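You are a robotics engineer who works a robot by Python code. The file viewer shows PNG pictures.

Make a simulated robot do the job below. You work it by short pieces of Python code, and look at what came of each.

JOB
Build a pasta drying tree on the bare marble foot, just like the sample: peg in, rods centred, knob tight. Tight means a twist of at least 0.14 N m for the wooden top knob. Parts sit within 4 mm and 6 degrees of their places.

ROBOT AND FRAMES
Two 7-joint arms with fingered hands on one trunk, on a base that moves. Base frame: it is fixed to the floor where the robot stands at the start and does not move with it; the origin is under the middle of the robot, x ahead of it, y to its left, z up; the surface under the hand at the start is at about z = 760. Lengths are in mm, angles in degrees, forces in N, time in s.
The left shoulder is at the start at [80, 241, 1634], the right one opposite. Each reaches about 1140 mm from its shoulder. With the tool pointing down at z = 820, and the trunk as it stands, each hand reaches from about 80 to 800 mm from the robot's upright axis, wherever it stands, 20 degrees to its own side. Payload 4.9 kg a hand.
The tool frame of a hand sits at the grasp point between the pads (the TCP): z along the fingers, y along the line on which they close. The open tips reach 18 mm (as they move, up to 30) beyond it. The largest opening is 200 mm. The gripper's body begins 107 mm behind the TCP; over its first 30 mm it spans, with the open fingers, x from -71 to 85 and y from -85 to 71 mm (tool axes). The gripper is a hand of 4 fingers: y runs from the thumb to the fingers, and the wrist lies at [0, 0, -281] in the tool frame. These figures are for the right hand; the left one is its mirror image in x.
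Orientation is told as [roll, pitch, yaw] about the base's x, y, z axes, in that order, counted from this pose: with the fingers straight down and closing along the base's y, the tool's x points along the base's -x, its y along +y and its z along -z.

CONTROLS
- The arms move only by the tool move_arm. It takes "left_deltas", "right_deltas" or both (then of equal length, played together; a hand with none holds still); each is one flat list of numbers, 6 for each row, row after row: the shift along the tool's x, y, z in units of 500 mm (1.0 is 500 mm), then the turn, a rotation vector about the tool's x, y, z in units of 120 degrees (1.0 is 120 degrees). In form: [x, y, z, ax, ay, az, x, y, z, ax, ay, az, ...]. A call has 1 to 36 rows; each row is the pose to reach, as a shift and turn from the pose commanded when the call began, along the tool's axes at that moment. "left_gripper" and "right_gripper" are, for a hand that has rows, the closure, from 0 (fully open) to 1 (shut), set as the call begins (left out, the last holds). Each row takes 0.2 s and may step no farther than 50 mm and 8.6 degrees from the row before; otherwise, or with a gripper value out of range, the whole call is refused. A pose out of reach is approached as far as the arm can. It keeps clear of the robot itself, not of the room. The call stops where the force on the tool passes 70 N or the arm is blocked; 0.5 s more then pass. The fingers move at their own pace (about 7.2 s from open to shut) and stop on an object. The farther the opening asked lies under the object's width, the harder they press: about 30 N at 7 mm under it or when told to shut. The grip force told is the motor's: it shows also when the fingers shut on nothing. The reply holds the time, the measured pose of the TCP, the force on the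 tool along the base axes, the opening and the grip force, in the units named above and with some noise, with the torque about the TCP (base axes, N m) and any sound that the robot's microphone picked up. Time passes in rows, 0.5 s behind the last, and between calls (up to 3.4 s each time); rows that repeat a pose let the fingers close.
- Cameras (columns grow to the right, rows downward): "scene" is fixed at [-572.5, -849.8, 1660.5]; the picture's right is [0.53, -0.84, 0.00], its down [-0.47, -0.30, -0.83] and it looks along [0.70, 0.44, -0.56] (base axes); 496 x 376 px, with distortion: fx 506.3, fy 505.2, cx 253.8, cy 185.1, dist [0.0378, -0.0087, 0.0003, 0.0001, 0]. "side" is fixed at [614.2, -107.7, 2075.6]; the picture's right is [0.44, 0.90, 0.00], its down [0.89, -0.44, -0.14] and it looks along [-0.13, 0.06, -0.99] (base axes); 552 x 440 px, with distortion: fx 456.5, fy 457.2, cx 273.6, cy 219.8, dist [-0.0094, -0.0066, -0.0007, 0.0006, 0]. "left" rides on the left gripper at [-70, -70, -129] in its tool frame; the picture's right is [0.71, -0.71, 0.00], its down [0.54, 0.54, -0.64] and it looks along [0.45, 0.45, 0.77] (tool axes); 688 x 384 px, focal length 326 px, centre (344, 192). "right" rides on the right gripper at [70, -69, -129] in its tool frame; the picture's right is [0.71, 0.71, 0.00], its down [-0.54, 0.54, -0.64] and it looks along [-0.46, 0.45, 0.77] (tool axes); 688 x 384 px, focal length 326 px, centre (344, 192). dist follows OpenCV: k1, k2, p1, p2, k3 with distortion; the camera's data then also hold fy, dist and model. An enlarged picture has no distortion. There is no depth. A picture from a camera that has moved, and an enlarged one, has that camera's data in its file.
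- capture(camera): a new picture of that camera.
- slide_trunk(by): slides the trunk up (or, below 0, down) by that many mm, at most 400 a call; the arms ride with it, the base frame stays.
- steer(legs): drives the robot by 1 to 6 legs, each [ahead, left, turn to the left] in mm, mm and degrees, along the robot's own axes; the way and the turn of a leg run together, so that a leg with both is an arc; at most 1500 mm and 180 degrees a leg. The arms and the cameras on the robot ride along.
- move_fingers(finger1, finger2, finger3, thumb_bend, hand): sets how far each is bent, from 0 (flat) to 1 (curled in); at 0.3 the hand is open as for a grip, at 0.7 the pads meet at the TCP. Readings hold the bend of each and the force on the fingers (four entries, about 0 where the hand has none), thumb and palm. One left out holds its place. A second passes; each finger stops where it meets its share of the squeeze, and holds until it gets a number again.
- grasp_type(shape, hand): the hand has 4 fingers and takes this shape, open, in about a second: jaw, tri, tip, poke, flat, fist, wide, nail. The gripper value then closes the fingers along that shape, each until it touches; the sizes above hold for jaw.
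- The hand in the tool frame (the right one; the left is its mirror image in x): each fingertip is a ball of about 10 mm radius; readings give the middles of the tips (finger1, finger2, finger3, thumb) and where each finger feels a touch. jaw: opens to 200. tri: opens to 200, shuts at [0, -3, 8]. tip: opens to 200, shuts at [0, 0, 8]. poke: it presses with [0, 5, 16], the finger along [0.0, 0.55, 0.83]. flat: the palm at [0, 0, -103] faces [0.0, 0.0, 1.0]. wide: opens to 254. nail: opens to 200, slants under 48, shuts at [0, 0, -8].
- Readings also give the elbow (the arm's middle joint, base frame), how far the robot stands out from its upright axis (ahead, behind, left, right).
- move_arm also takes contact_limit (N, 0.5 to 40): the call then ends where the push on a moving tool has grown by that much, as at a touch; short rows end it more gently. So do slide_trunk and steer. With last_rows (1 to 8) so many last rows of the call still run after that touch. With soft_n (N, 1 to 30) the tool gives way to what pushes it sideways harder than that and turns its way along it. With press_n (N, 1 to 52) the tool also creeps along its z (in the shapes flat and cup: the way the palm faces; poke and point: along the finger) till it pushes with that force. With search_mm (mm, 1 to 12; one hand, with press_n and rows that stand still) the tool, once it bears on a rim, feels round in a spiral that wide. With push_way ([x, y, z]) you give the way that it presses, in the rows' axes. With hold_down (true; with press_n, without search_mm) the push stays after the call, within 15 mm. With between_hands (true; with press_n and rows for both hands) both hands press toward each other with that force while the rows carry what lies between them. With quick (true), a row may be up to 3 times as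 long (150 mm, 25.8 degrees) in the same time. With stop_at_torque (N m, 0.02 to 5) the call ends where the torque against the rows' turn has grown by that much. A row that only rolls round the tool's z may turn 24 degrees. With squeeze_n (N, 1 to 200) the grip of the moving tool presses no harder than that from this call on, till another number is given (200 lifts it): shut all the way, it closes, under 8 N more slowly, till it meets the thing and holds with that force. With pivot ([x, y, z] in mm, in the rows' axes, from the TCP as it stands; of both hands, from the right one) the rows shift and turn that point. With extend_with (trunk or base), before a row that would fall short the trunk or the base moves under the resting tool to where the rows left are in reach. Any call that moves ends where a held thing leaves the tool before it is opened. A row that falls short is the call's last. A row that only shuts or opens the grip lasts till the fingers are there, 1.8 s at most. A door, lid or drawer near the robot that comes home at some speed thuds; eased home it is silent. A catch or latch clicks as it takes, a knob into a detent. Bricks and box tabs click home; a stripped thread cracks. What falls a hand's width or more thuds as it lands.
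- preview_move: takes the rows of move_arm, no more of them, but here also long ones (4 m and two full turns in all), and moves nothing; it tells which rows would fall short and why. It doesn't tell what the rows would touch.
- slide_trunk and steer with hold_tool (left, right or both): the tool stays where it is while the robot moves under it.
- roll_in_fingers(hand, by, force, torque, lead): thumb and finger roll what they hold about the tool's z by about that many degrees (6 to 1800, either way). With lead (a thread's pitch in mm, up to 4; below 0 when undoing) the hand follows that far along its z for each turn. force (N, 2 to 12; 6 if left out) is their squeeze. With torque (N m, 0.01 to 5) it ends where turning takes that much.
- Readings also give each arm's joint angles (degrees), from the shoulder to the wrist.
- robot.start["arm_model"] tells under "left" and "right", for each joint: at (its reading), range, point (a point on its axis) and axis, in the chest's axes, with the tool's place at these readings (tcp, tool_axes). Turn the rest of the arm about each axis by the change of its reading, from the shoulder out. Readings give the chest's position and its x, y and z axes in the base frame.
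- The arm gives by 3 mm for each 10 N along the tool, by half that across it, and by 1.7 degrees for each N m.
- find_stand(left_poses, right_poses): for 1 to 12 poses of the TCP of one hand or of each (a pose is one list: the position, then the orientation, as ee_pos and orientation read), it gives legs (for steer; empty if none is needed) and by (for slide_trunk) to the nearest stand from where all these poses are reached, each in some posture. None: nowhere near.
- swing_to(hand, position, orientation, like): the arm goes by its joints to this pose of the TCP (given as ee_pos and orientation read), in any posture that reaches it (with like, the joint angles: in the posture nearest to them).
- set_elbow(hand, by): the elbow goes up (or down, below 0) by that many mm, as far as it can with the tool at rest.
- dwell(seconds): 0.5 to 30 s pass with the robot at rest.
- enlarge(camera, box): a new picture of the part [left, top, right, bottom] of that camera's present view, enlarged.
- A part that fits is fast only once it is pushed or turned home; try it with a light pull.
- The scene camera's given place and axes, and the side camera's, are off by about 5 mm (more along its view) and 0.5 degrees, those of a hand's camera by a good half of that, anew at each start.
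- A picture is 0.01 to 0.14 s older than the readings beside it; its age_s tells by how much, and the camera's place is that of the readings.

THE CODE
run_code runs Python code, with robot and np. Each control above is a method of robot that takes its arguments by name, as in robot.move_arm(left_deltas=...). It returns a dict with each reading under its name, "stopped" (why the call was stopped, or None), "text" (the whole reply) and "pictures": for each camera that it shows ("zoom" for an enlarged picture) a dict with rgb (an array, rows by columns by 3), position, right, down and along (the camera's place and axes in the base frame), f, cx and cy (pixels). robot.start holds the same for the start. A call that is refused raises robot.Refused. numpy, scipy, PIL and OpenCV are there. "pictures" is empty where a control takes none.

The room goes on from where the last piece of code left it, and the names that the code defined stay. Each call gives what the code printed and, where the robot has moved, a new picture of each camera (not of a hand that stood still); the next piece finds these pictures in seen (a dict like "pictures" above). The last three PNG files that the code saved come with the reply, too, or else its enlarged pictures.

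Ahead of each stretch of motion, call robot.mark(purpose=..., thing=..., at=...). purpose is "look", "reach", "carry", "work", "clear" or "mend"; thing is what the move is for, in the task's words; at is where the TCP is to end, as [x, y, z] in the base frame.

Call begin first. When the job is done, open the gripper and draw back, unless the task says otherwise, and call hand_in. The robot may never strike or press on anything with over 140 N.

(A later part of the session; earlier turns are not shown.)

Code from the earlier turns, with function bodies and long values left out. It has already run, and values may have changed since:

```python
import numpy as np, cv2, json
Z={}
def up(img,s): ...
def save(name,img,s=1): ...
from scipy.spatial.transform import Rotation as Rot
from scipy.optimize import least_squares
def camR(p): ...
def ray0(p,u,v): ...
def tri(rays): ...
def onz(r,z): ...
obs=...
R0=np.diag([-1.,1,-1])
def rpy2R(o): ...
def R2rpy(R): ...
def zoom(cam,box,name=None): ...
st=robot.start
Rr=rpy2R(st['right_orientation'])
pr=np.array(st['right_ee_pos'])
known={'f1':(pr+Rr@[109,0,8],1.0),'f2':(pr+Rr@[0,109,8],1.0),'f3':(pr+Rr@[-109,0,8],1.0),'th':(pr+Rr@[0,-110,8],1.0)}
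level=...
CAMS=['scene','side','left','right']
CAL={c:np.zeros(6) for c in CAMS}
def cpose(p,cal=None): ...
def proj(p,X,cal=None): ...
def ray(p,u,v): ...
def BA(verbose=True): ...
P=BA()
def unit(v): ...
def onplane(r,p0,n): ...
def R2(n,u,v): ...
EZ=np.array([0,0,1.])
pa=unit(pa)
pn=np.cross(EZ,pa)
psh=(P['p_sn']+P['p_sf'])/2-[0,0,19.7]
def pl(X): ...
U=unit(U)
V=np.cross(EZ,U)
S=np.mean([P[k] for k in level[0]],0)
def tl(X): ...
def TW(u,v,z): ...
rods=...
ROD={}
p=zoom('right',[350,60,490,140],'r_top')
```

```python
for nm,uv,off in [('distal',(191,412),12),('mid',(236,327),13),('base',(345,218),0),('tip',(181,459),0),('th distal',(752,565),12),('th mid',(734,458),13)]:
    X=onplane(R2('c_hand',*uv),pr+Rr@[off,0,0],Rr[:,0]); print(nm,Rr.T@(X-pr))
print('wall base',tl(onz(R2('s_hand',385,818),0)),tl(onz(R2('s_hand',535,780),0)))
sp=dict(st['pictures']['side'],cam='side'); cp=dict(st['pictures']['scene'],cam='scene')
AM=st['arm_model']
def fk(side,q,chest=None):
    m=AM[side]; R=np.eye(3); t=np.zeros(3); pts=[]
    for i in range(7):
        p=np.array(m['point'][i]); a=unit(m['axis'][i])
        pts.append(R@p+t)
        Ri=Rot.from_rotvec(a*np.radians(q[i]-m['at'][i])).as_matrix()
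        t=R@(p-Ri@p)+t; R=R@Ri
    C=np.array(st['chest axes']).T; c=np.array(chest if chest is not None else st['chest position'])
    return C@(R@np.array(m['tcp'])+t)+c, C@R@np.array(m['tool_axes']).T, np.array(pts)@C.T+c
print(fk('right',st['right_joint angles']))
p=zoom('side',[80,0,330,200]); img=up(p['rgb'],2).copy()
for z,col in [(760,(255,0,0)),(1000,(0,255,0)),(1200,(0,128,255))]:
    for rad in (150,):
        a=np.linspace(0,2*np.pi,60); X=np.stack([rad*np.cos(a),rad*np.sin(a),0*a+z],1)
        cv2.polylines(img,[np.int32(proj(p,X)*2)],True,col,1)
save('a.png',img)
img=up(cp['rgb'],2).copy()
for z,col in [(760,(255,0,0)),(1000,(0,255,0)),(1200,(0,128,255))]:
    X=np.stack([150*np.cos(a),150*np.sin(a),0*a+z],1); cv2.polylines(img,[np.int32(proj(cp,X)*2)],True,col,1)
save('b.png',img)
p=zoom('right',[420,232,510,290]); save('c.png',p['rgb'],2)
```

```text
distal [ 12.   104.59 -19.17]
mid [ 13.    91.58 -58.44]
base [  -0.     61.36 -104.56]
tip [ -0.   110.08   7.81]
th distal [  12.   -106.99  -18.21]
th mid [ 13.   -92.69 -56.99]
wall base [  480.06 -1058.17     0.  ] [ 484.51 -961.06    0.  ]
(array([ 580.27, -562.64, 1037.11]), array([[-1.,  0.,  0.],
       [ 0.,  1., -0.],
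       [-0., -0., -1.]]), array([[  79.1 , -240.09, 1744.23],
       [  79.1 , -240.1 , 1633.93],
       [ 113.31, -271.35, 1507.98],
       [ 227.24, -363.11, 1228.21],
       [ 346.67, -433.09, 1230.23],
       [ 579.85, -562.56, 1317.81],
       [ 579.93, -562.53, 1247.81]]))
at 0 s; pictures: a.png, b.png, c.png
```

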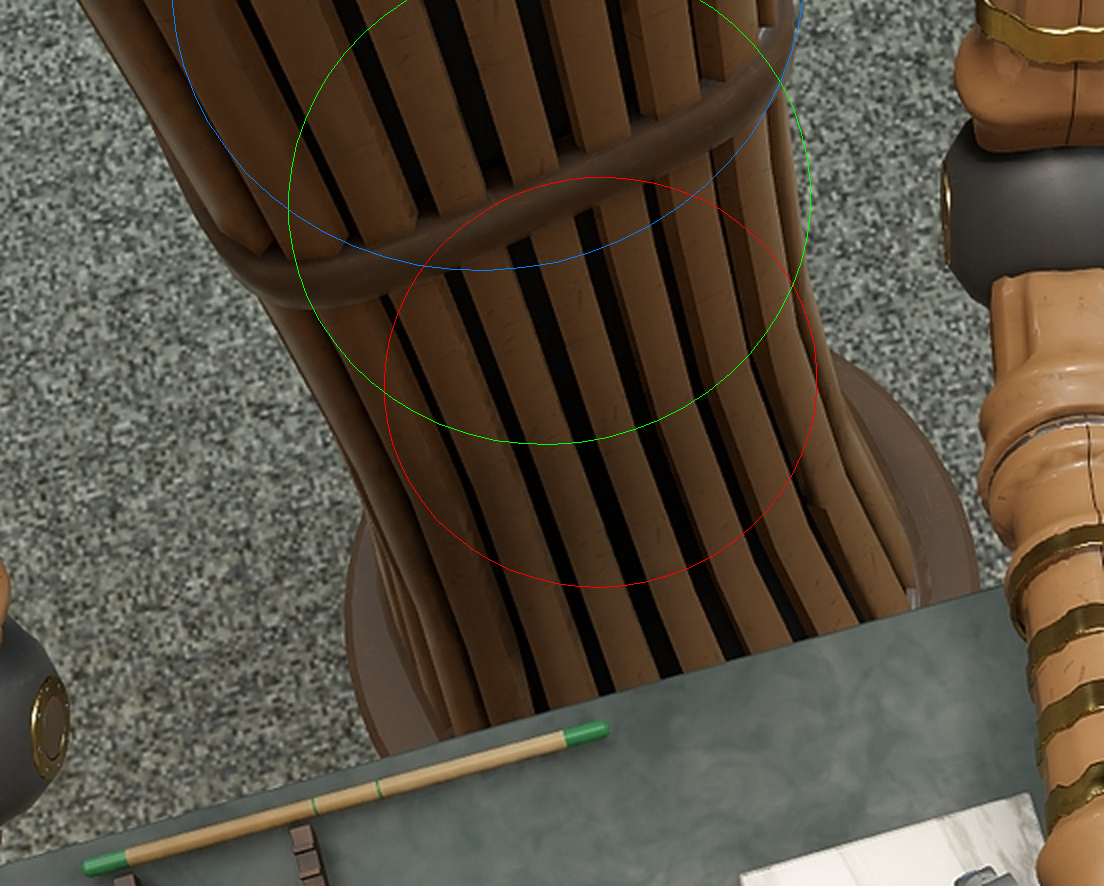

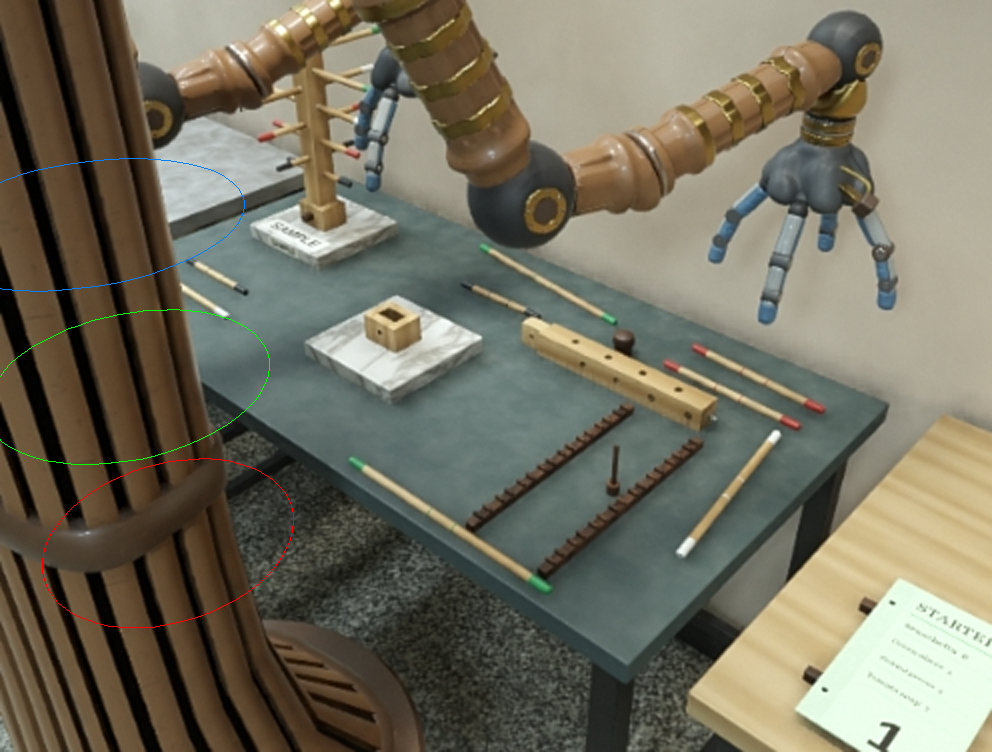

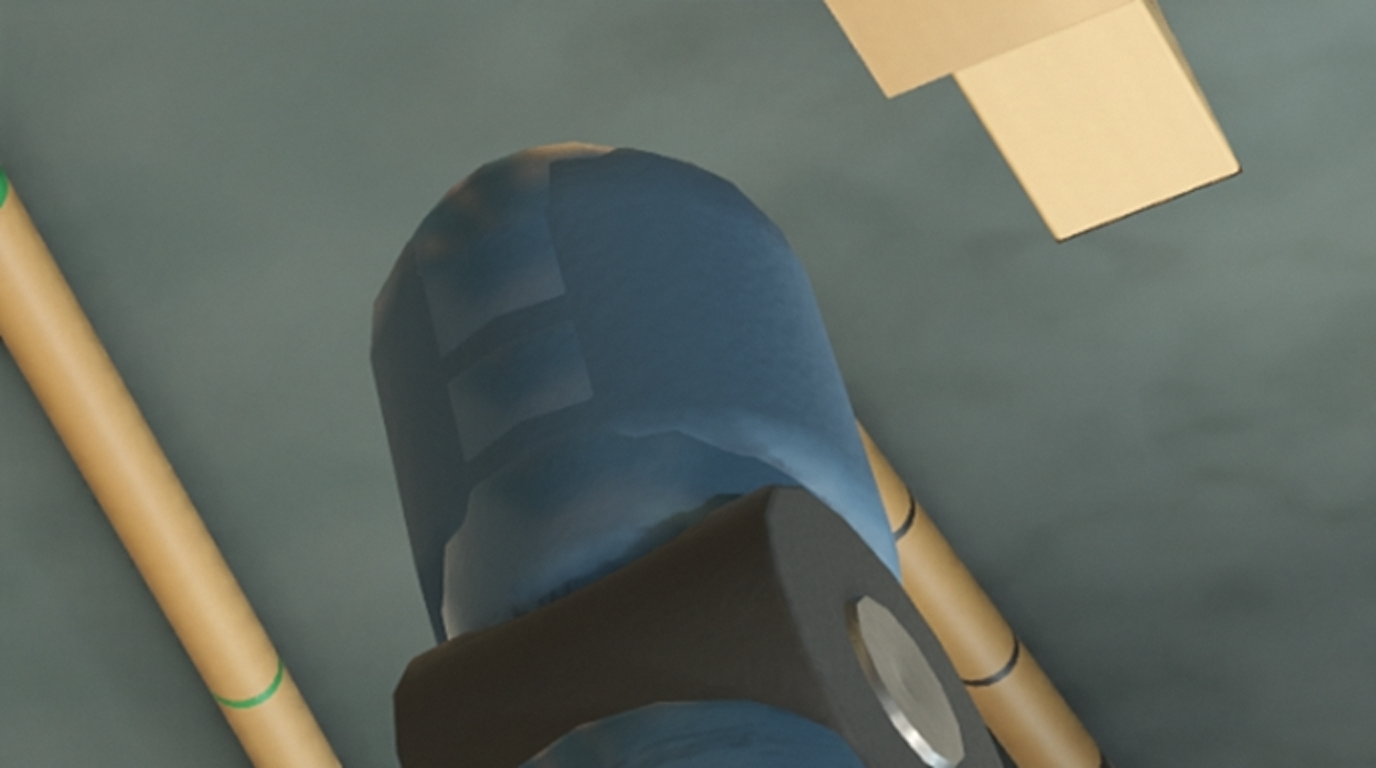

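```python
def ik(side,p,R,q0,chest=None,wmid=0.0,w0=0.02):
    rg=np.array(AM[side]['range']); mid=rg.mean(1); half=(rg[:,1]-rg[:,0])/2
    q0=np.clip(np.array(q0,float),rg[:,0]+.01,rg[:,1]-.01)
    def f(q):
        pp,RR,_=fk(side,q,chest)
        return np.concatenate([pp-p,Rot.from_matrix(RR@R.T).as_rotvec()*300,w0*(q-q0),wmid*((q-mid)/half)**3])
    s=least_squares(f,q0,bounds=(rg[:,0],rg[:,1]),max_nfev=60)
    return s.x,np.linalg.norm(s.fun[:6])
def frame(zdir,ddir,d):
    """tool orientation with tool z along zdir and the tool-plane direction d along ddir"""
    z=unit(zdir); a=unit(ddir-np.dot(ddir,z)*z); d=unit([d[0],d[1],0])
    return np.stack([a,np.cross(z,a),z],1)@np.stack([d,np.cross(EZ,d),EZ],1).T
qr=np.array(st['right_joint angles']); ql=np.array(st['left_joint angles'])
g=140
pg=psh+g*pa; pg[2]=783
rng=np.random.default_rng(0)
for d in [(-1,-1),(1,-1),(1,1),(-1,1)]:
    Rp=frame(-EZ,pa,d); Rf=frame(V,EZ,d); pf=TW(0,-3,835+g)
    print('d',d,R2rpy(Rp),R2rpy(Rf))
    for j7 in (-100,100):
        q0=qr.copy();q0[6]=j7
        q,e=ik('right',pg,Rp,q0,wmid=1,w0=0.002)
        if e<2: print('  pick',q)
    for j5,j6,j7 in [(80,-80,-90),(80,-80,90),(-80,-80,-90),(-80,-80,90)]:
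        q0=qr.copy();q0[4:]=j5,j6,j7
        q,e=ik('right',pf,Rf,q0,wmid=1,w0=0.002)
        if e<2: print('  final',q,fk('right',q)[2][3])
```

```text
d (-1, -1) [  0.     0.   -54.67] [-90.  -45.  170.4]
  pick [ 25.38  13.13 -23.08  63.32   5.27 -75.49 -39.5 ]
  pick [ 38.8   15.28 -42.8   63.32  10.68 -74.9  -35.17]
  final [-79.7  -16.99  56.71  71.32 -61.29  66.79 -74.9 ] [  93.72 -353.47 1199.63]
  final [ -7.31  -6.06   9.42  71.3   94.05 -83.57 110.16] [  73.46 -247.7  1184.94]
  final [  6.63  -5.97  -2.29  71.3   91.97 -85.14 110.24] [  74.01 -237.88 1184.87]
d (1, -1) [ 0.    0.   35.33] [-90.   45.  170.4]
  pick [  41.91   16.12  -47.83   63.32   12.32  -74.65 -123.86]
  pick [-15.6   66.32 147.    63.64 -87.46 -29.92 172.  ]
  final [ -4.77  -6.02   7.3   71.3   93.67 -83.86  20.18] [  73.54 -245.88 1184.91]
  final [ -4.62  -6.02   7.17  71.3   93.64 -83.88  20.18] [  73.55 -245.78 1184.91]
  final [  44.25   51.79 -147.     71.29 -143.01  -55.92  -38.31] [ 331.18 -454.09 1330.04]
d (1, 1) [  0.     0.   125.33] [90.  45.  -9.6]
  pick [  38.61   61.89 -137.49   63.33   77.77  -37.58 -172.  ]
  pick [ -0.62  12.57  12.16  63.32  -2.72 -75.63 134.08]
  final [ -1.92  -5.99   4.91  71.31  93.24 -84.18 -69.8 ] [  73.6  -243.87 1184.89]
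  final [ -6.34  -6.04   8.61  71.31  93.9  -83.68 -69.83] [  73.47 -247.   1184.93]
  final [ -4.85  -6.02   7.37  71.31  93.68 -83.85 -69.82] [  73.51 -245.94 1184.91]
d (-1, 1) [   0.      0.   -144.67] [ 90.  -45.   -9.6]
  pick [  4.84  12.4    4.79  63.31  -1.06 -75.67  45.41]
  pick [ 32.64  14.06 -33.45  63.31   7.95 -75.25  52.65]
  final [  -1.19   -5.99    4.29   71.31   93.13  -84.27 -159.79] [  73.62 -243.35 1184.88]
at 0 s; pictures: none, as the robot has not moved
```

```python
from scipy.spatial.transform import Slerp
CMD={s:[np.array(st[s+'_ee_pos'],float),rpy2R([0,0,0])] for s in ('left','right')}
LAST=dict(st); LOG=[]
def meas(s,r=None):
    r=r or LAST; return np.array(r[s+'_ee_pos'],float),rpy2R(r[s+'_orientation'])
def ang(Ra,Rb): return np.degrees(np.linalg.norm(Rot.from_matrix(Ra.T@Rb).as_rotvec()))
def path(start,wps,v=40,w=7.5,k=3,n=None):
    """poses per row through waypoints (p,R[,v]); corners and ends are smoothed over k rows"""
    ps=[start[0]]+[np.array(x[0],float) for x in wps]; Rs=[start[1]]
    for x in wps: Rs.append(x[1] if x[1] is not None else Rs[-1])
    T=[0]
    for i,x in enumerate(wps):
        vv=x[2] if len(x)>2 else v
        T.append(T[-1]+max(np.linalg.norm(ps[i+1]-ps[i])/vv,ang(Rs[i],Rs[i+1])/w,1e-3))
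    T=np.array(T); ps=np.array(ps); sl=Slerp(T,Rot.from_matrix(np.array(Rs)))
    N=n or int(np.ceil(T[-1]+k)); out=[]
    for t in np.linspace(0,T[-1]+k,N+1)[1:]:
        ts=np.clip(t-k*(np.arange(20)+.5)/20,0,T[-1])
        out.append((np.array([np.interp(ts,T,ps[:,j]).mean() for j in range(3)]),sl(ts).mean().as_matrix()))
    return out
def rows(start,poses):
    p0,Ra=start
    return [float(x) for p,R in poses for x in np.concatenate([Ra.T@(p-p0)/500,np.degrees(Rot.from_matrix(Ra.T@R).as_rotvec())/120])]
def show(s,r=None):
    r=r or LAST; p,R=meas(s,r)
    print(f"{s} t={r['time_s']} uvz",tl(p),'off cmd',p-CMD[s][0],np.degrees(Rot.from_matrix(R@CMD[s][1].T).as_rotvec()),'F',r[s+'_ft_force'],'T',r[s+'_ft_torque'],'w',r[s+'_grip_width'],'gf',r[s+'_gripper_force'])
    print('   tips',r[s+'_fingertips'],'ff',r[s+'_finger forces'],'q',r[s+'_joint angles'],'chest',r['chest position'])
    ex={k:v for k,v in r.items() if k not in st and k!='pictures'}
    if ex: print('   extra',ex)
def took(r):
    global LAST
    LAST=r; LOG.append({k:v for k,v in r.items() if k!='pictures'})
    if r['stopped']: print('STOPPED:',r['stopped'])
def play(left=None,right=None,**kw):
    a={}
    if left: a['left_deltas']=rows(CMD['left'],left)
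    if right: a['right_deltas']=rows(CMD['right'],right)
    r=robot.move_arm(**a,**kw); took(r)
    for s,ps in (('left',left),('right',right)):
        if ps:
            CMD[s]=[ps[-1][0].copy(),ps[-1][1].copy()]
            show(s)
            if r['stopped'] or 'press_n' in kw or 'soft_n' in kw:
                p,R=meas(s); CMD[s]=[p,R if ang(R,CMD[s][1])>0.6 else CMD[s][1]]; print('   (resynced)')
    return r
def prev(s,poses):
    print(robot.preview_move(**{s+'_deltas':rows(CMD[s],poses)})['text'])
def mark(purpose,thing,at): robot.mark(purpose=purpose,thing=thing,at=[round(float(x),1) for x in at])
def hold(s,n): return [(CMD[s][0].copy(),CMD[s][1].copy())]*n
g=140
pg=psh+g*pa; pg[2]=796
Rp=frame(-EZ,pa,(-1,-1)); Rf=frame(V,EZ,(-1,-1))
a=path(CMD['right'],[(pg+[0,0,60],Rp)],v=22,k=5)
b=path((pg,Rp),[(pg+[0,0,110],Rp),(TW(0,-16,1060),Rf)],k=3)
print(len(a),len(b))
prev('right',[a[-1],(pg,Rp)]+b)
mark('reach','post',pg)
r=play(right=a,right_gripper=0.59)
print(r['text'])
```

```text
19 30
right hand would fall short: row 26 (row 26: the arm would meet the other arm; short by 11.0 mm and 243.0 degrees; another posture of the arm reaches the last pose; with extend_with the robot looks for a place from which the rows are in reach)
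right fingertips at the last pose, as now bent (base frame): [[551.0, -5.0, 985.0], [399.0, 21.0, 985.0], [399.0, 21.0, 1139.0], [552.0, -5.0, 1140.0]]
right t=4.7 uvz [ 173.3  -305.61  857.  ] off cmd [-1.25  2.39  1.  ] [0.   0.   0.07] F [0.7, 0.1, 0.3] T [0.02, -0.01, -0.01] w 81.5 gf 0.0
   tips [[50.4, -0.3, 8.0], [-0.4, 49.9, 7.2], [-50.8, 0.0, 7.8], [0.0, -50.0, 8.0]] ff [0.0, 0.0, 0.1, 0.1, 0.0, 0.0] q [20.2, 8.8, -14.2, 79.2, 2.1, -87.5, -41.6] chest [5.7, -0.8, 1633.9]
   extra {"right joints allow a turn about the tool's z of": [210.0, -130.0]}
time_s: 4.7
left_ee_pos: [585.7, 33.3, 1057.0]
left_orientation: [0.1, 0.0, 0.0]
left_ft_force: [0.8, 0.3, -0.4]
left_ft_torque: [0.0, 0.0, 0.0]
left_grip_width: 199.9
left_gripper_force: 0.0
left_shape: jaw
left_bend: [0.3, 0.3, 0.3, 0.3]
left_finger forces: [0.1, 0.1, 0.1, 0.0, 0.0, 0.1]
left_fingertips: [[-110.3, -0.7, 8.8], [0.3, 110.1, 7.9], [109.9, 0.1, 7.4], [0.0, -110.1, 7.7]]
left_joint angles: [-19.4, 14.2, -3.6, 99.8, 0.9, -113.9, 113.2]
left_elbow: [220.3, 186.6, 1209.8]
right_ee_pos: [598.1, -314.6, 857.0]
right_orientation: [0.0, 0.0, -54.6]
right_ft_force: [0.7, 0.1, 0.3]
right_ft_torque: [0.02, -0.01, -0.01]
right_grip_width: 81.5
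right_gripper_force: 0.0
right_shape: jaw
right_bend: [0.54, 0.54, 0.54, 0.54]
right_finger forces: [0.0, 0.0, 0.1, 0.1, 0.0, 0.0]
right_fingertips: [[50.4, -0.3, 8.0], [-0.4, 49.9, 7.2], [-50.8, 0.0, 7.8], [0.0, -50.0, 8.0]]
right_joint angles: [20.2, 8.8, -14.2, 79.2, 2.1, -87.5, -41.6]
right_elbow: [185.7, -267.8, 1196.0]
right joints allow a turn about the tool's z of: [210.0, -130.0]
trunk travel left (down, up): [-652.0, 188.0]
robot x, y, heading: [2.1, 2.0, 0.3]
stands out: [707.0, 300.0, 339.0, 401.0]
chest position: [5.7, -0.8, 1633.9]
chest axes: [[1.0, 0.0, -0.0035], [0.0, 1.0, 0.0008], [0.0035, -0.0008, 1.0]]
at 5 s; pictures: scene, right, side
```

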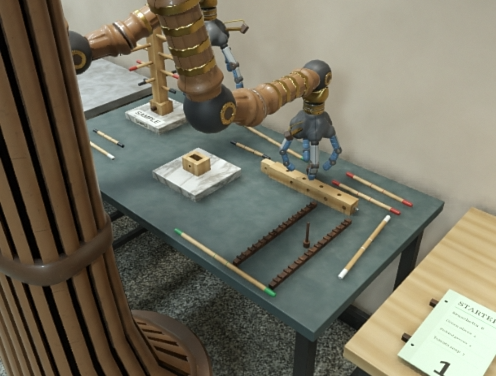

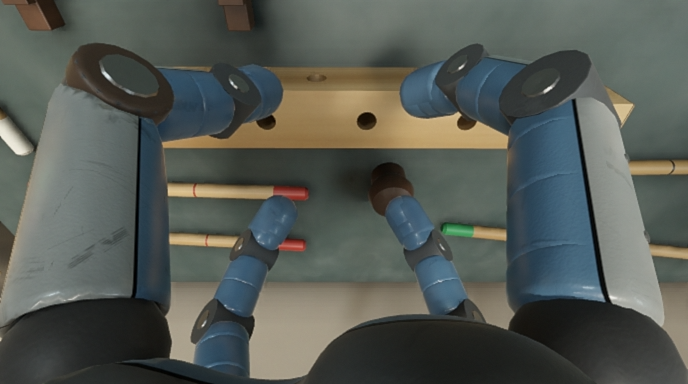

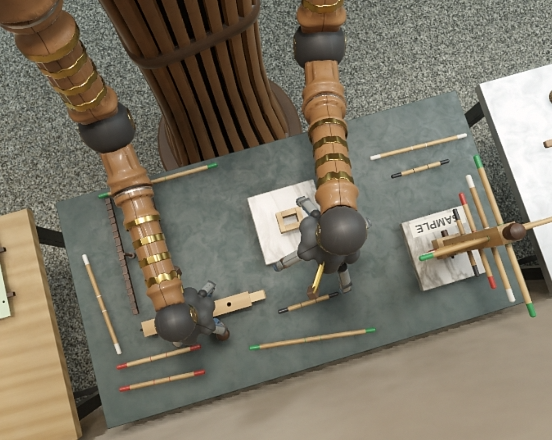

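```python
def camtool(p,s):
    pp,R=meas(s); return R.T@(p['position']-pp), R.T@camR(p)
print(camtool(seen['right'],'right'), Rr.T@(st['pictures']['right']['position']-pr))
def overlay(p,pts=(),lines=(),s=2,name='a.png'):
    img=up(p['rgb'],s).copy()
    for X in pts:
        u,v=proj(p,X)*s-.5; cv2.drawMarker(img,(int(round(u)),int(round(v))),(255,0,0),cv2.MARKER_CROSS,9,1)
    for L in lines:
        cv2.polylines(img,[np.int32(np.round((proj(p,np.array(L))*s-.5)*8))],False,(0,255,0),1,cv2.LINE_AA,3)
    save(name,img)
p=zoom('right',[200,0,520,240],'r2a'); overlay(p,[P[k] for k in ['h1','h2','h3','h4']]+[psh+155.5*pa-20*pn])
p=zoom('right',[400,20,688,200],'r2b'); overlay(p,[P[k] for k in ['h1','h2','p_sn','p_sf']],name='b.png')
pp,R=meas('right')
p=zoom('scene',[265,110,365,190],'c2a'); overlay(p,[pp+R@t for t in LAST['right_fingertips']],name='c.png')
```

```text
(array([  70.8 ,  -71.14, -129.7 ]), array([[ 0.71, -0.54, -0.45],
       [ 0.71,  0.54,  0.45],
       [ 0.  , -0.64,  0.77]])) [  71.7  -70.6 -128.6]
at 5 s; pictures: a.png, b.png, c.png
```

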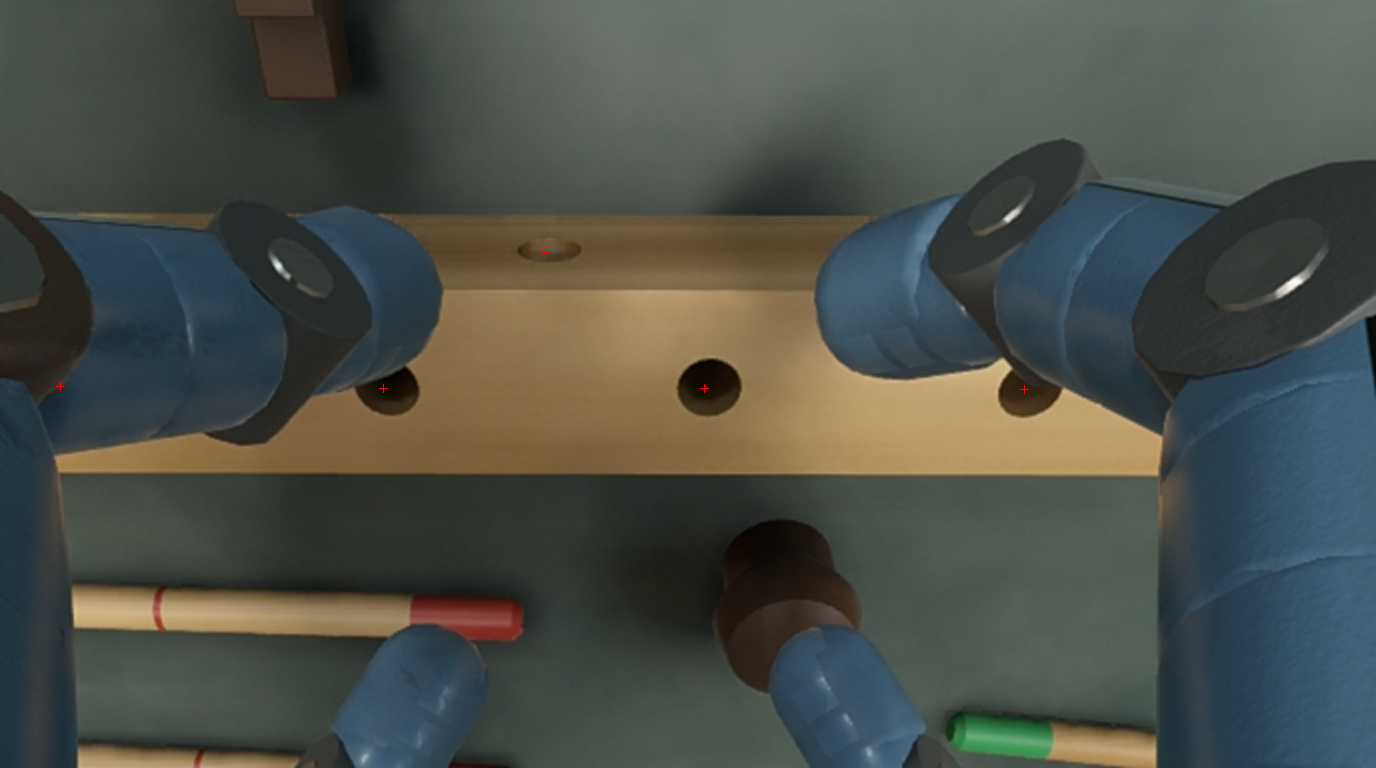

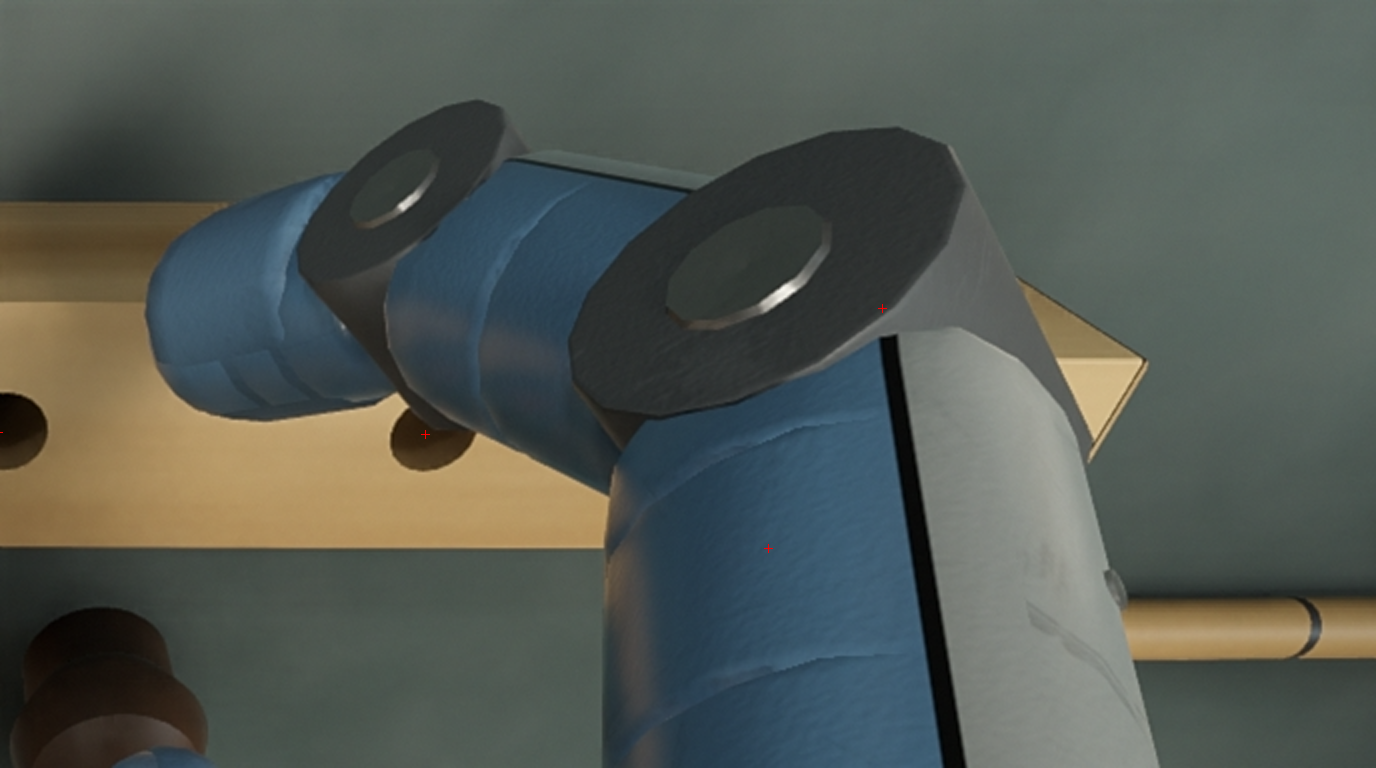

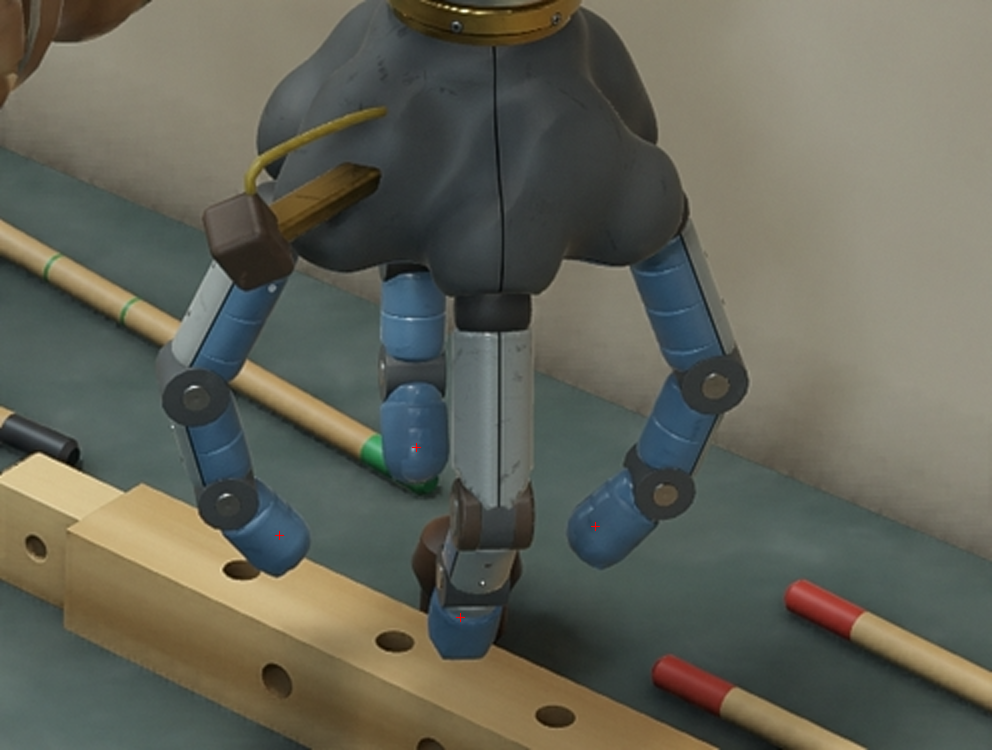

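```python
OFF={'right':[meas('right')[0]-CMD['right'][0]],'left':[]}
g=106
pg=psh+g*pa; pg[2]=788
a=path(CMD['right'],[(pg+[0,0,45],Rp),(pg,Rp)],v=14,k=2)
mark('reach','post',pg)
r=play(right=a)
if not r['stopped'] and np.linalg.norm(r['right_ft_force'])<3:
    r=play(right=hold('right',1),right_gripper=1.0)
print(r['text'])
```

```text
right t=6.9 uvz [ 174.23 -273.3   789.6 ] off cmd [-0.66  0.57  1.6 ] [0.   0.   0.07] F [0.0, -0.2, -0.1] T [0.0, 0.0, -0.02] w 81.5 gf 0.0
   tips [[50.4, -0.3, 8.0], [-0.4, 49.9, 7.2], [-50.8, 0.0, 7.8], [0.0, -50.0, 8.0]] ff [0.0, 0.0, 0.0, 0.0, 0.1, 0.1] q [16.5, 11.7, -15.6, 65.8, 3.2, -77.0, -37.3] chest [5.7, -0.7, 1633.9]
   extra {"right joints allow a turn about the tool's z of": [210.0, -140.0]}
right t=9.0 uvz [ 175.64 -273.27  789.2 ] off cmd [0.74 0.37 1.2 ] [-0.08 -0.06  0.27] F [0.1, 0.5, -0.8] T [-0.07, 0.03, 0.01] w 54.0 gf 29.7
   tips [[27.2, -7.8, 3.8], [-4.8, 31.0, 5.5], [-31.4, 10.7, 4.1], [-0.4, -31.1, 6.0]] ff [23.2, 23.3, 28.9, 0.0, 27.6, 0.0] q [16.5, 11.7, -15.7, 65.8, 3.1, -76.9, -37.3] chest [6.0, -0.8, 1633.9]
   extra {'left_mean force': [0.0, 0.25, -0.03], 'right_mean force': [-0.05, -0.02, -0.03], 'right_touch': [[23.4, -4.3, 9.0], [-3.4, 26.8, 11.2], [-26.5, 5.5, 3.8], [-4.1, -25.7, 5.7]], "right joints allow a turn about the tool's z of": [210.0, -140.0]}
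time_s: 9.0
left_ee_pos: [585.7, 33.3, 1057.1]
left_orientation: [0.1, 0.0, 0.0]
left_ft_force: [0.0, -0.1, -0.2]
left_mean force: [0.0, 0.25, -0.03]
left_ft_torque: [0.02, -0.03, 0.02]
left_grip_width: 199.9
left_gripper_force: 0.0
left_shape: jaw
left_bend: [0.3, 0.3, 0.3, 0.3]
left_finger forces: [0.0, 0.0, 0.1, 0.2, 0.1, 0.0]
left_fingertips: [[-110.3, -0.7, 8.8], [0.3, 110.1, 7.9], [109.9, 0.1, 7.4], [0.0, -110.1, 7.7]]
left_joint angles: [-19.4, 14.1, -3.6, 99.9, 0.9, -113.9, 113.3]
left_elbow: [220.3, 186.6, 1209.8]
right_ee_pos: [605.8, -283.1, 789.2]
right_orientation: [0.0, -0.1, -54.4]
right_ft_force: [0.1, 0.5, -0.8]
right_mean force: [-0.05, -0.02, -0.03]
right_ft_torque: [-0.07, 0.03, 0.01]
right_grip_width: 54.0
right_gripper_force: 29.7
right_shape: jaw
right_bend: [0.64, 0.62, 0.63, 0.6]
right_finger forces: [23.2, 23.3, 28.9, 0.0, 27.6, 0.0]
right_fingertips: [[27.2, -7.8, 3.8], [-4.8, 31.0, 5.5], [-31.4, 10.7, 4.1], [-0.4, -31.1, 6.0]]
right_touch: [[23.4, -4.3, 9.0], [-3.4, 26.8, 11.2], [-26.5, 5.5, 3.8], [-4.1, -25.7, 5.7]]
right_joint angles: [16.5, 11.7, -15.7, 65.8, 3.1, -76.9, -37.3]
right_elbow: [208.2, -267.2, 1203.4]
right joints allow a turn about the tool's z of: [210.0, -140.0]
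trunk travel left (down, up): [-652.0, 188.0]
robot x, y, heading: [2.1, 2.0, 0.3]
stands out: [707.0, 300.0, 339.0, 356.0]
chest position: [6.0, -0.8, 1633.9]
chest axes: [[1.0, 0.0, -0.0037], [0.0, 1.0, 0.0008], [0.0037, -0.0008, 1.0]]
at 9 s; pictures: scene, right, side
```

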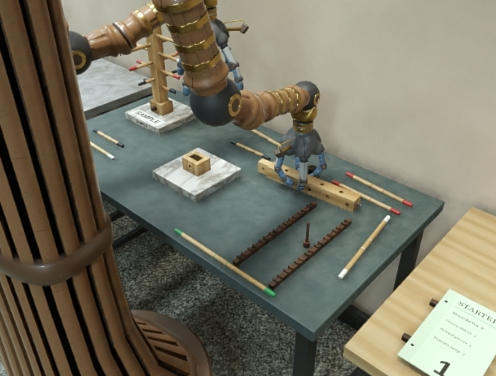

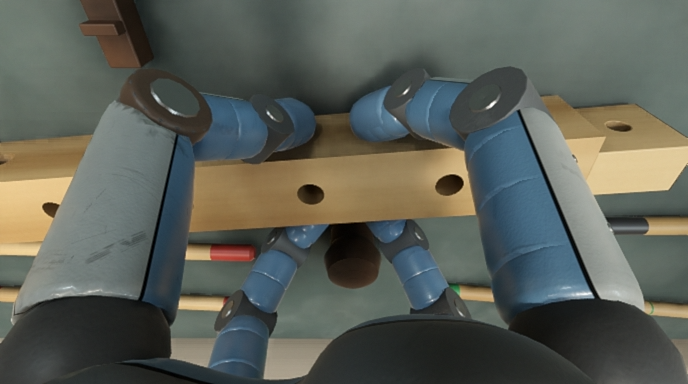

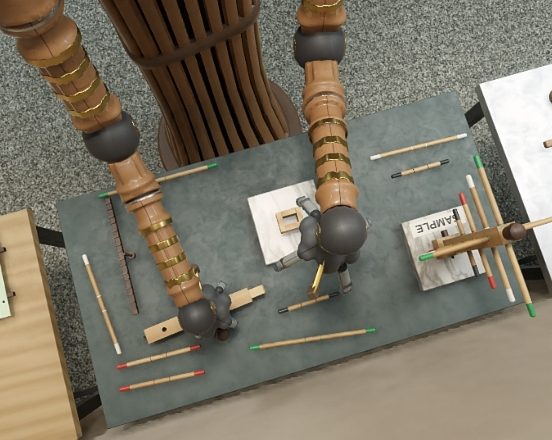

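```python
OFF['right']+= [np.array([-0.66,.57,1.6]),np.array([.74,.37,1.2])]
pp,R=meas('right')
tips=[pp+R@t for t in LAST['right_fingertips']]
p=zoom('right',[200,60,490,260],'r3a'); overlay(p,tips)
p=zoom('scene',[260,130,365,215],'c3a'); overlay(p,tips,name='b.png')
p=zoom('side',[135,265,275,365],'s3a'); overlay(p,tips,name='c.png')
```

```text
at 9 s; pictures: a.png, b.png, c.png
```

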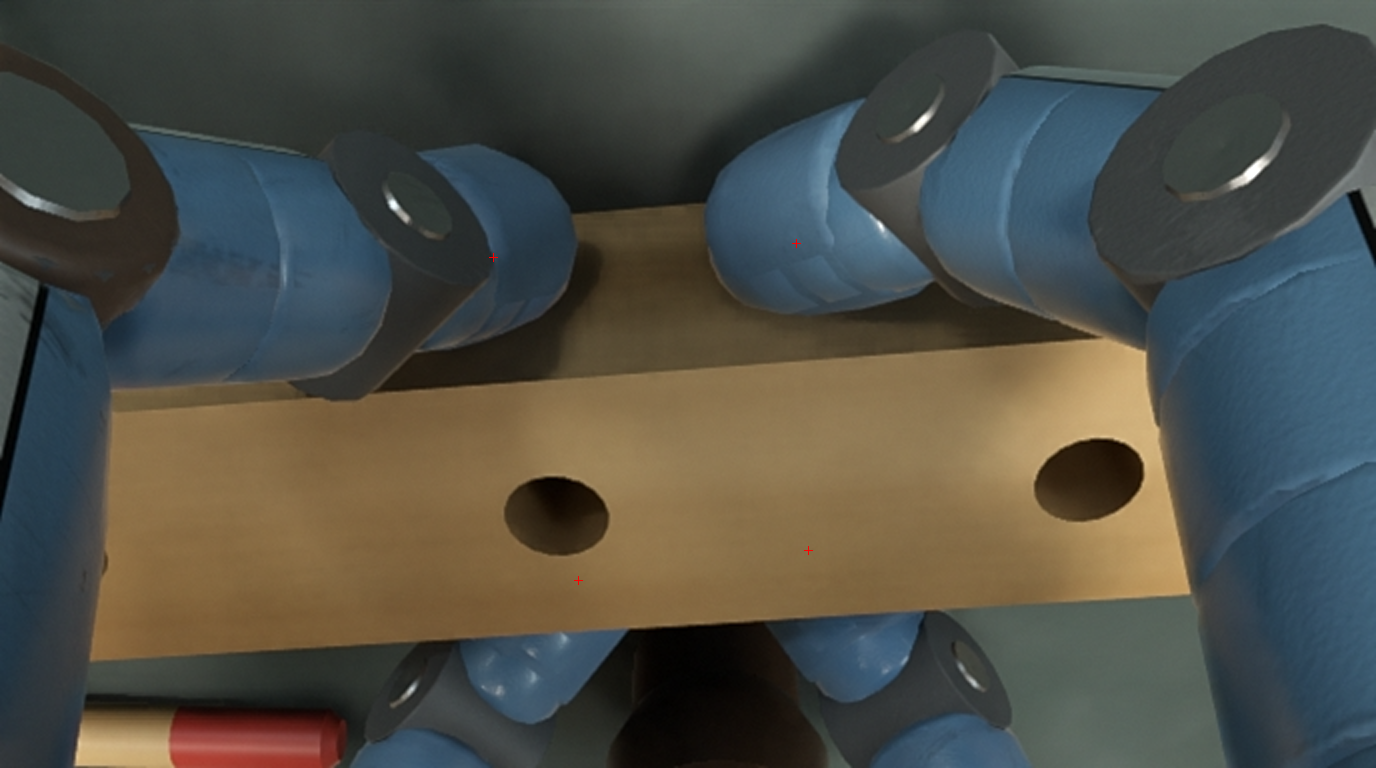

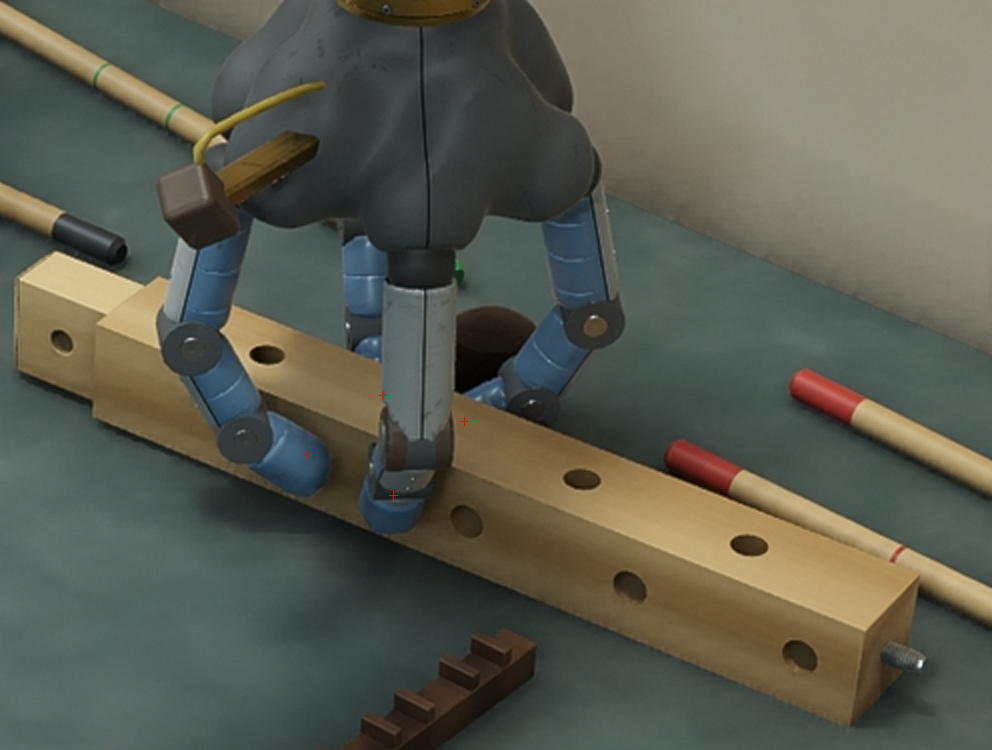

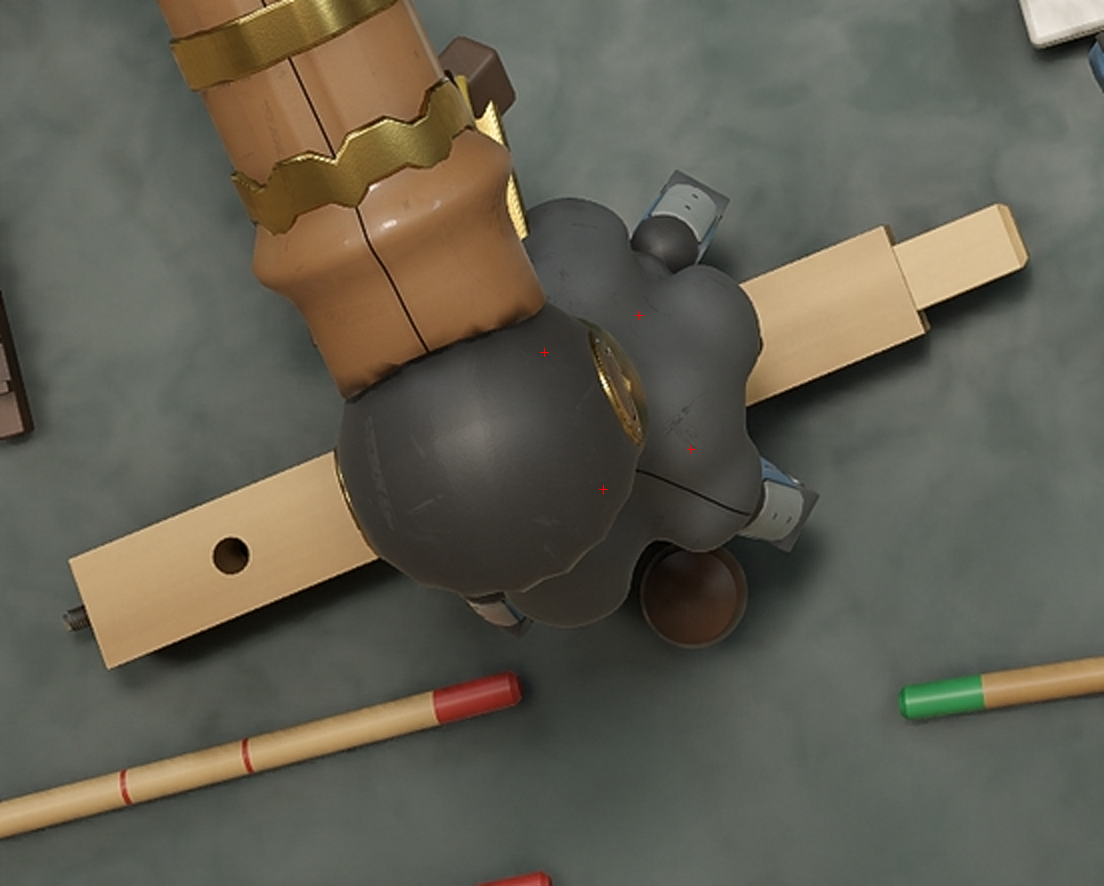

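```python
def fitpose(ob,p0,Rq,verbose=True):
    """ob: list of (picture name, model point, (u,v) in 2x coordinates)"""
    def f(x):
        R=Rot.from_rotvec(x[3:]/100).as_matrix()@Rq
        return np.concatenate([proj(Z[n],p0+x[:3]+R@np.array(m,float))-np.array(uv)/2 for n,m,uv in ob]+[x*0.002])
    s=least_squares(f,np.zeros(6))
    if verbose: print('res',s.fun[:-6].round(1))
    return p0+s.x[:3],Rot.from_rotvec(s.x[3:]/100).as_matrix()@Rq
Rpost0=np.stack([pn,np.cross(pa,pn),pa],1)
po,Ro=fitpose([('c3a',(0,20,60),(266.5,355)),('c3a',(0,20,188),(582,479)),('c3a',(0,20,252),(749,545)),('c3a',(-20,0,156),(466,521)),('c3a',(-20,0,220),(630,587)),('c3a',(-20,0,284),(801,655)),('c3a',(-12,0,-20),(62,341)),
 ('s3a',(0,20,252),(230.5,555.5)),('s3a',(-20,20,304),(68,560)),('s3a',(20,20,304),(108,669)),('s3a',(-20,20,0),(884,225)),('s3a',(20,20,0),(924,333))],psh,Rpost0)
def inhand(s,po,Ro): return CMD[s][1].T@(po-CMD[s][0]), CMD[s][1].T@Ro
def handfor(H,po,Ro):
    R=Ro@H[1].T; return po-R@H[0],R
Hpost=inhand('right',po,Ro); print(Hpost, np.degrees(Rot.from_matrix(Ro@Rpost0.T).as_rotvec()))
Rpostf=np.stack([-U,-V,EZ],1)
pf,Rf=handfor(Hpost,TW(0,0,835+44+25),Rpostf); print(tl(pf),R2rpy(Rf))
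Rmid=Slerp([0,1],Rot.from_matrix([Rp,Rf]))(0.5).as_matrix(); print('mid tool z',Rmid[:,2],'post axis',Rmid@Hpost[1][:,2])
Rmid=frame(0.707*U+0.5*V-0.5*EZ,0.707*U-0.5*V+0.5*EZ,(-1,-1))
b=path(CMD['right'],[(pg+[0,0,70],Rp,22),(TW(130,-190,1010),Rmid),(pf,Rf)],k=3,w=7)
Rl=frame(-EZ*np.cos(np.radians(50))-V*np.sin(np.radians(50)),-V,(-1,1))
print('left cam dir',Rl@[-70,-70,0])
l=path(CMD['left'],[(TW(-170,110,1000),Rl)],k=4,w=7)
l=l+[l[-1]]*(len(b)-len(l)); print(len(b),len(l))
for (p,R) in b[::3]: print(tl(p),'tenon',tl(p+R@(Hpost[0]+Hpost[1]@[0,0,-44])),'top',tl(p+R@(Hpost[0]+Hpost[1]@[0,0,318])))
def simq(s,poses,every=4,q=None,chest=None):
    q=np.array(LAST[s+'_joint angles']) if q is None else q; chest=LAST['chest position'] if chest is None else chest
    for i,(p,R) in enumerate(poses):
        q,e=ik(s,p,R,q,chest,wmid=0.3,w0=0.02)
        if i%every==0 or i==len(poses)-1: pts=fk(s,q,chest)[2]; print(i,q.round(0),round(e,1),'elbow',tl(pts[3]).round(0),'wrist',tl(pts[5]).round(0))
    return q
simq('right',b); simq('left',l)
print(robot.preview_move(right_deltas=rows(CMD['right'],b),left_deltas=rows(CMD['left'],l))['text'])
```

```text
res [ 0.1 -0.4  0.3 -0.2  0.7 -0.2  0.3 -0.2  0.2 -0.   0.1  0.5 -0.8  0.5 -0.5  0.1  0.4 -0.6  0.2 -0.2 -0.2  0.2  0.9 -0.2]
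(array([84.25, 69.49,  4.66]), array([[-0.63, -0.02, -0.78],
       [ 0.78,  0.  , -0.63],
       [ 0.01, -1.  ,  0.01]])) [0.7  0.67 5.87]
[   0.8    -5.83 1013.15] [-90.98 -50.86 171.91]
mid tool z [ 0.76  0.4  -0.51] post axis [ 0.65 -0.56  0.51]
left cam dir [-97.61  16.51   0.  ]
32 32
[ 174.97 -273.76  791.51] tenon [ 160.23 -121.26  787.32] top [ 196.77 -481.39  783.43]
[ 174.65 -273.16  840.42] tenon [ 158.73 -120.79  836.11] top [ 198.16 -480.61  832.52]
[ 167.32 -259.51  883.85] tenon [ 125.39 -112.41  874.26] top [ 228.65 -459.24  883.68]
[ 157.03 -240.35  918.64] tenon [  83.54 -108.09  894.19] top [ 264.21 -418.4   940.15]
[ 146.74 -221.18  953.42] tenon [  51.1  -110.68  907.23] top [ 286.04 -367.52 1006.63]
[ 136.45 -202.01  988.21] tenon [  30.91 -117.39  916.15] top [ 290.03 -310.67 1079.07]
[ 118.32 -173.39 1009.98] tenon [  15.78 -115.23  912.03] top [ 267.31 -243.48 1138.59]
[  87.72 -129.73 1011.03] tenon [ -0.14 -95.03 890.34] top [ 214.9  -165.57 1172.88]
[  56.94  -85.85 1011.78] tenon [ -5.73 -68.94 872.94] top [ 146.95  -95.82 1200.07]
[  26.16  -41.98 1012.53] tenon [ -3.99 -34.92 862.43] top [  68.39  -37.74 1217.11]
[   2.47   -8.21 1013.11] tenon [ -0.28  -2.5  859.98] top [   4.52   -2.2  1221.95]
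0 [ 17.  12. -16.  65.   3. -77. -37.] 0.0 elbow [-215. -323. 1206.] wrist [ 175. -274. 1072.]
4 [ 18.   8. -16.  80.   2. -85. -40.] 0.0 elbow [-246. -321. 1197.] wrist [ 161. -271. 1138.]
8 [ 18.  -5. -15.  99.   0. -73. -60.] 0.0 elbow [-348. -307. 1185.] wrist [  64. -264. 1170.]
12 [ 16. -16.  -9. 109.  12. -56. -88.] 0.0 elbow [-433. -302. 1193.] wrist [ -19. -284. 1171.]
16 [   6.  -22.    3.  111.   40.  -44. -126.] 0.0 elbow [-477. -328. 1203.] wrist [ -65. -321. 1154.]
20 [ -20.  -25.   19.  104.   81.  -37. -172.] 0.1 elbow [-477. -405. 1212.] wrist [ -83. -339. 1099.]
24 [ -80.  -42.   37.  108.   90.   -6. -172.] 75.5 elbow [-325. -593. 1280.] wrist [ -82. -295. 1127.]
28 [-107.  -43.   43.   82.   -1.   43.  -93.] 0.0 elbow [-197. -560. 1288.] wrist [ -17. -306. 1014.]
31 [-107.  -38.   49.   79.  -19.   49.  -87.] 0.0 elbow [-208. -534. 1267.] wrist [   4. -286. 1010.]
0 [ -19.   14.   -4.   99.    1. -113.  113.] 0.0 elbow [-284.  130. 1211.] wrist [ 100.   36. 1338.]
4 [ -17.    5.   -4.  110.    3. -106.   94.] 0.0 elbow [-355.  145. 1192.] wrist [  29.   64. 1327.]
8 [-15.  -8.  -0. 121.  11. -95.  65.] 0.0 elbow [-455.  160. 1186.] wrist [ -59.  120. 1303.]
12 [-15. -18.   8. 124.  27. -87.  33.] 0.0 elbow [-530.  173. 1196.] wrist [-122.  185. 1270.]
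16 [-17. -23.  18. 122.  45. -87.  -1.] 0.0 elbow [-568.  188. 1208.] wrist [-159.  249. 1234.]
20 [-22. -25.  27. 116.  58. -93. -32.] 0.0 elbow [-576.  209. 1212.] wrist [-171.  300. 1201.]
24 [-28. -25.  33. 112.  63. -99. -51.] 0.0 elbow [-573.  230. 1214.] wrist [-170.  324. 1181.]
28 [-31. -26.  35. 112.  64. -98. -51.] 0.0 elbow [-575.  241. 1217.] wrist [-170.  325. 1180.]
31 [-33. -26.  36. 112.  65. -97. -51.] 0.0 elbow [-576.  248. 1219.] wrist [-170.  325. 1180.]
every row is in reach
left fingertips at the last pose, as now bent (base frame): [[243.0, 111.0, 1056.0], [396.0, 85.0, 1056.0], [413.0, 184.0, 937.0], [259.0, 210.0, 937.0]]
right fingertips at the last pose, as now bent (base frame): [[500.0, 10.0, 999.0], [450.0, 19.0, 999.0], [449.0, 18.0, 1032.0], [501.0, 12.0, 1035.0]]
at 9 s; pictures: scene, side
```

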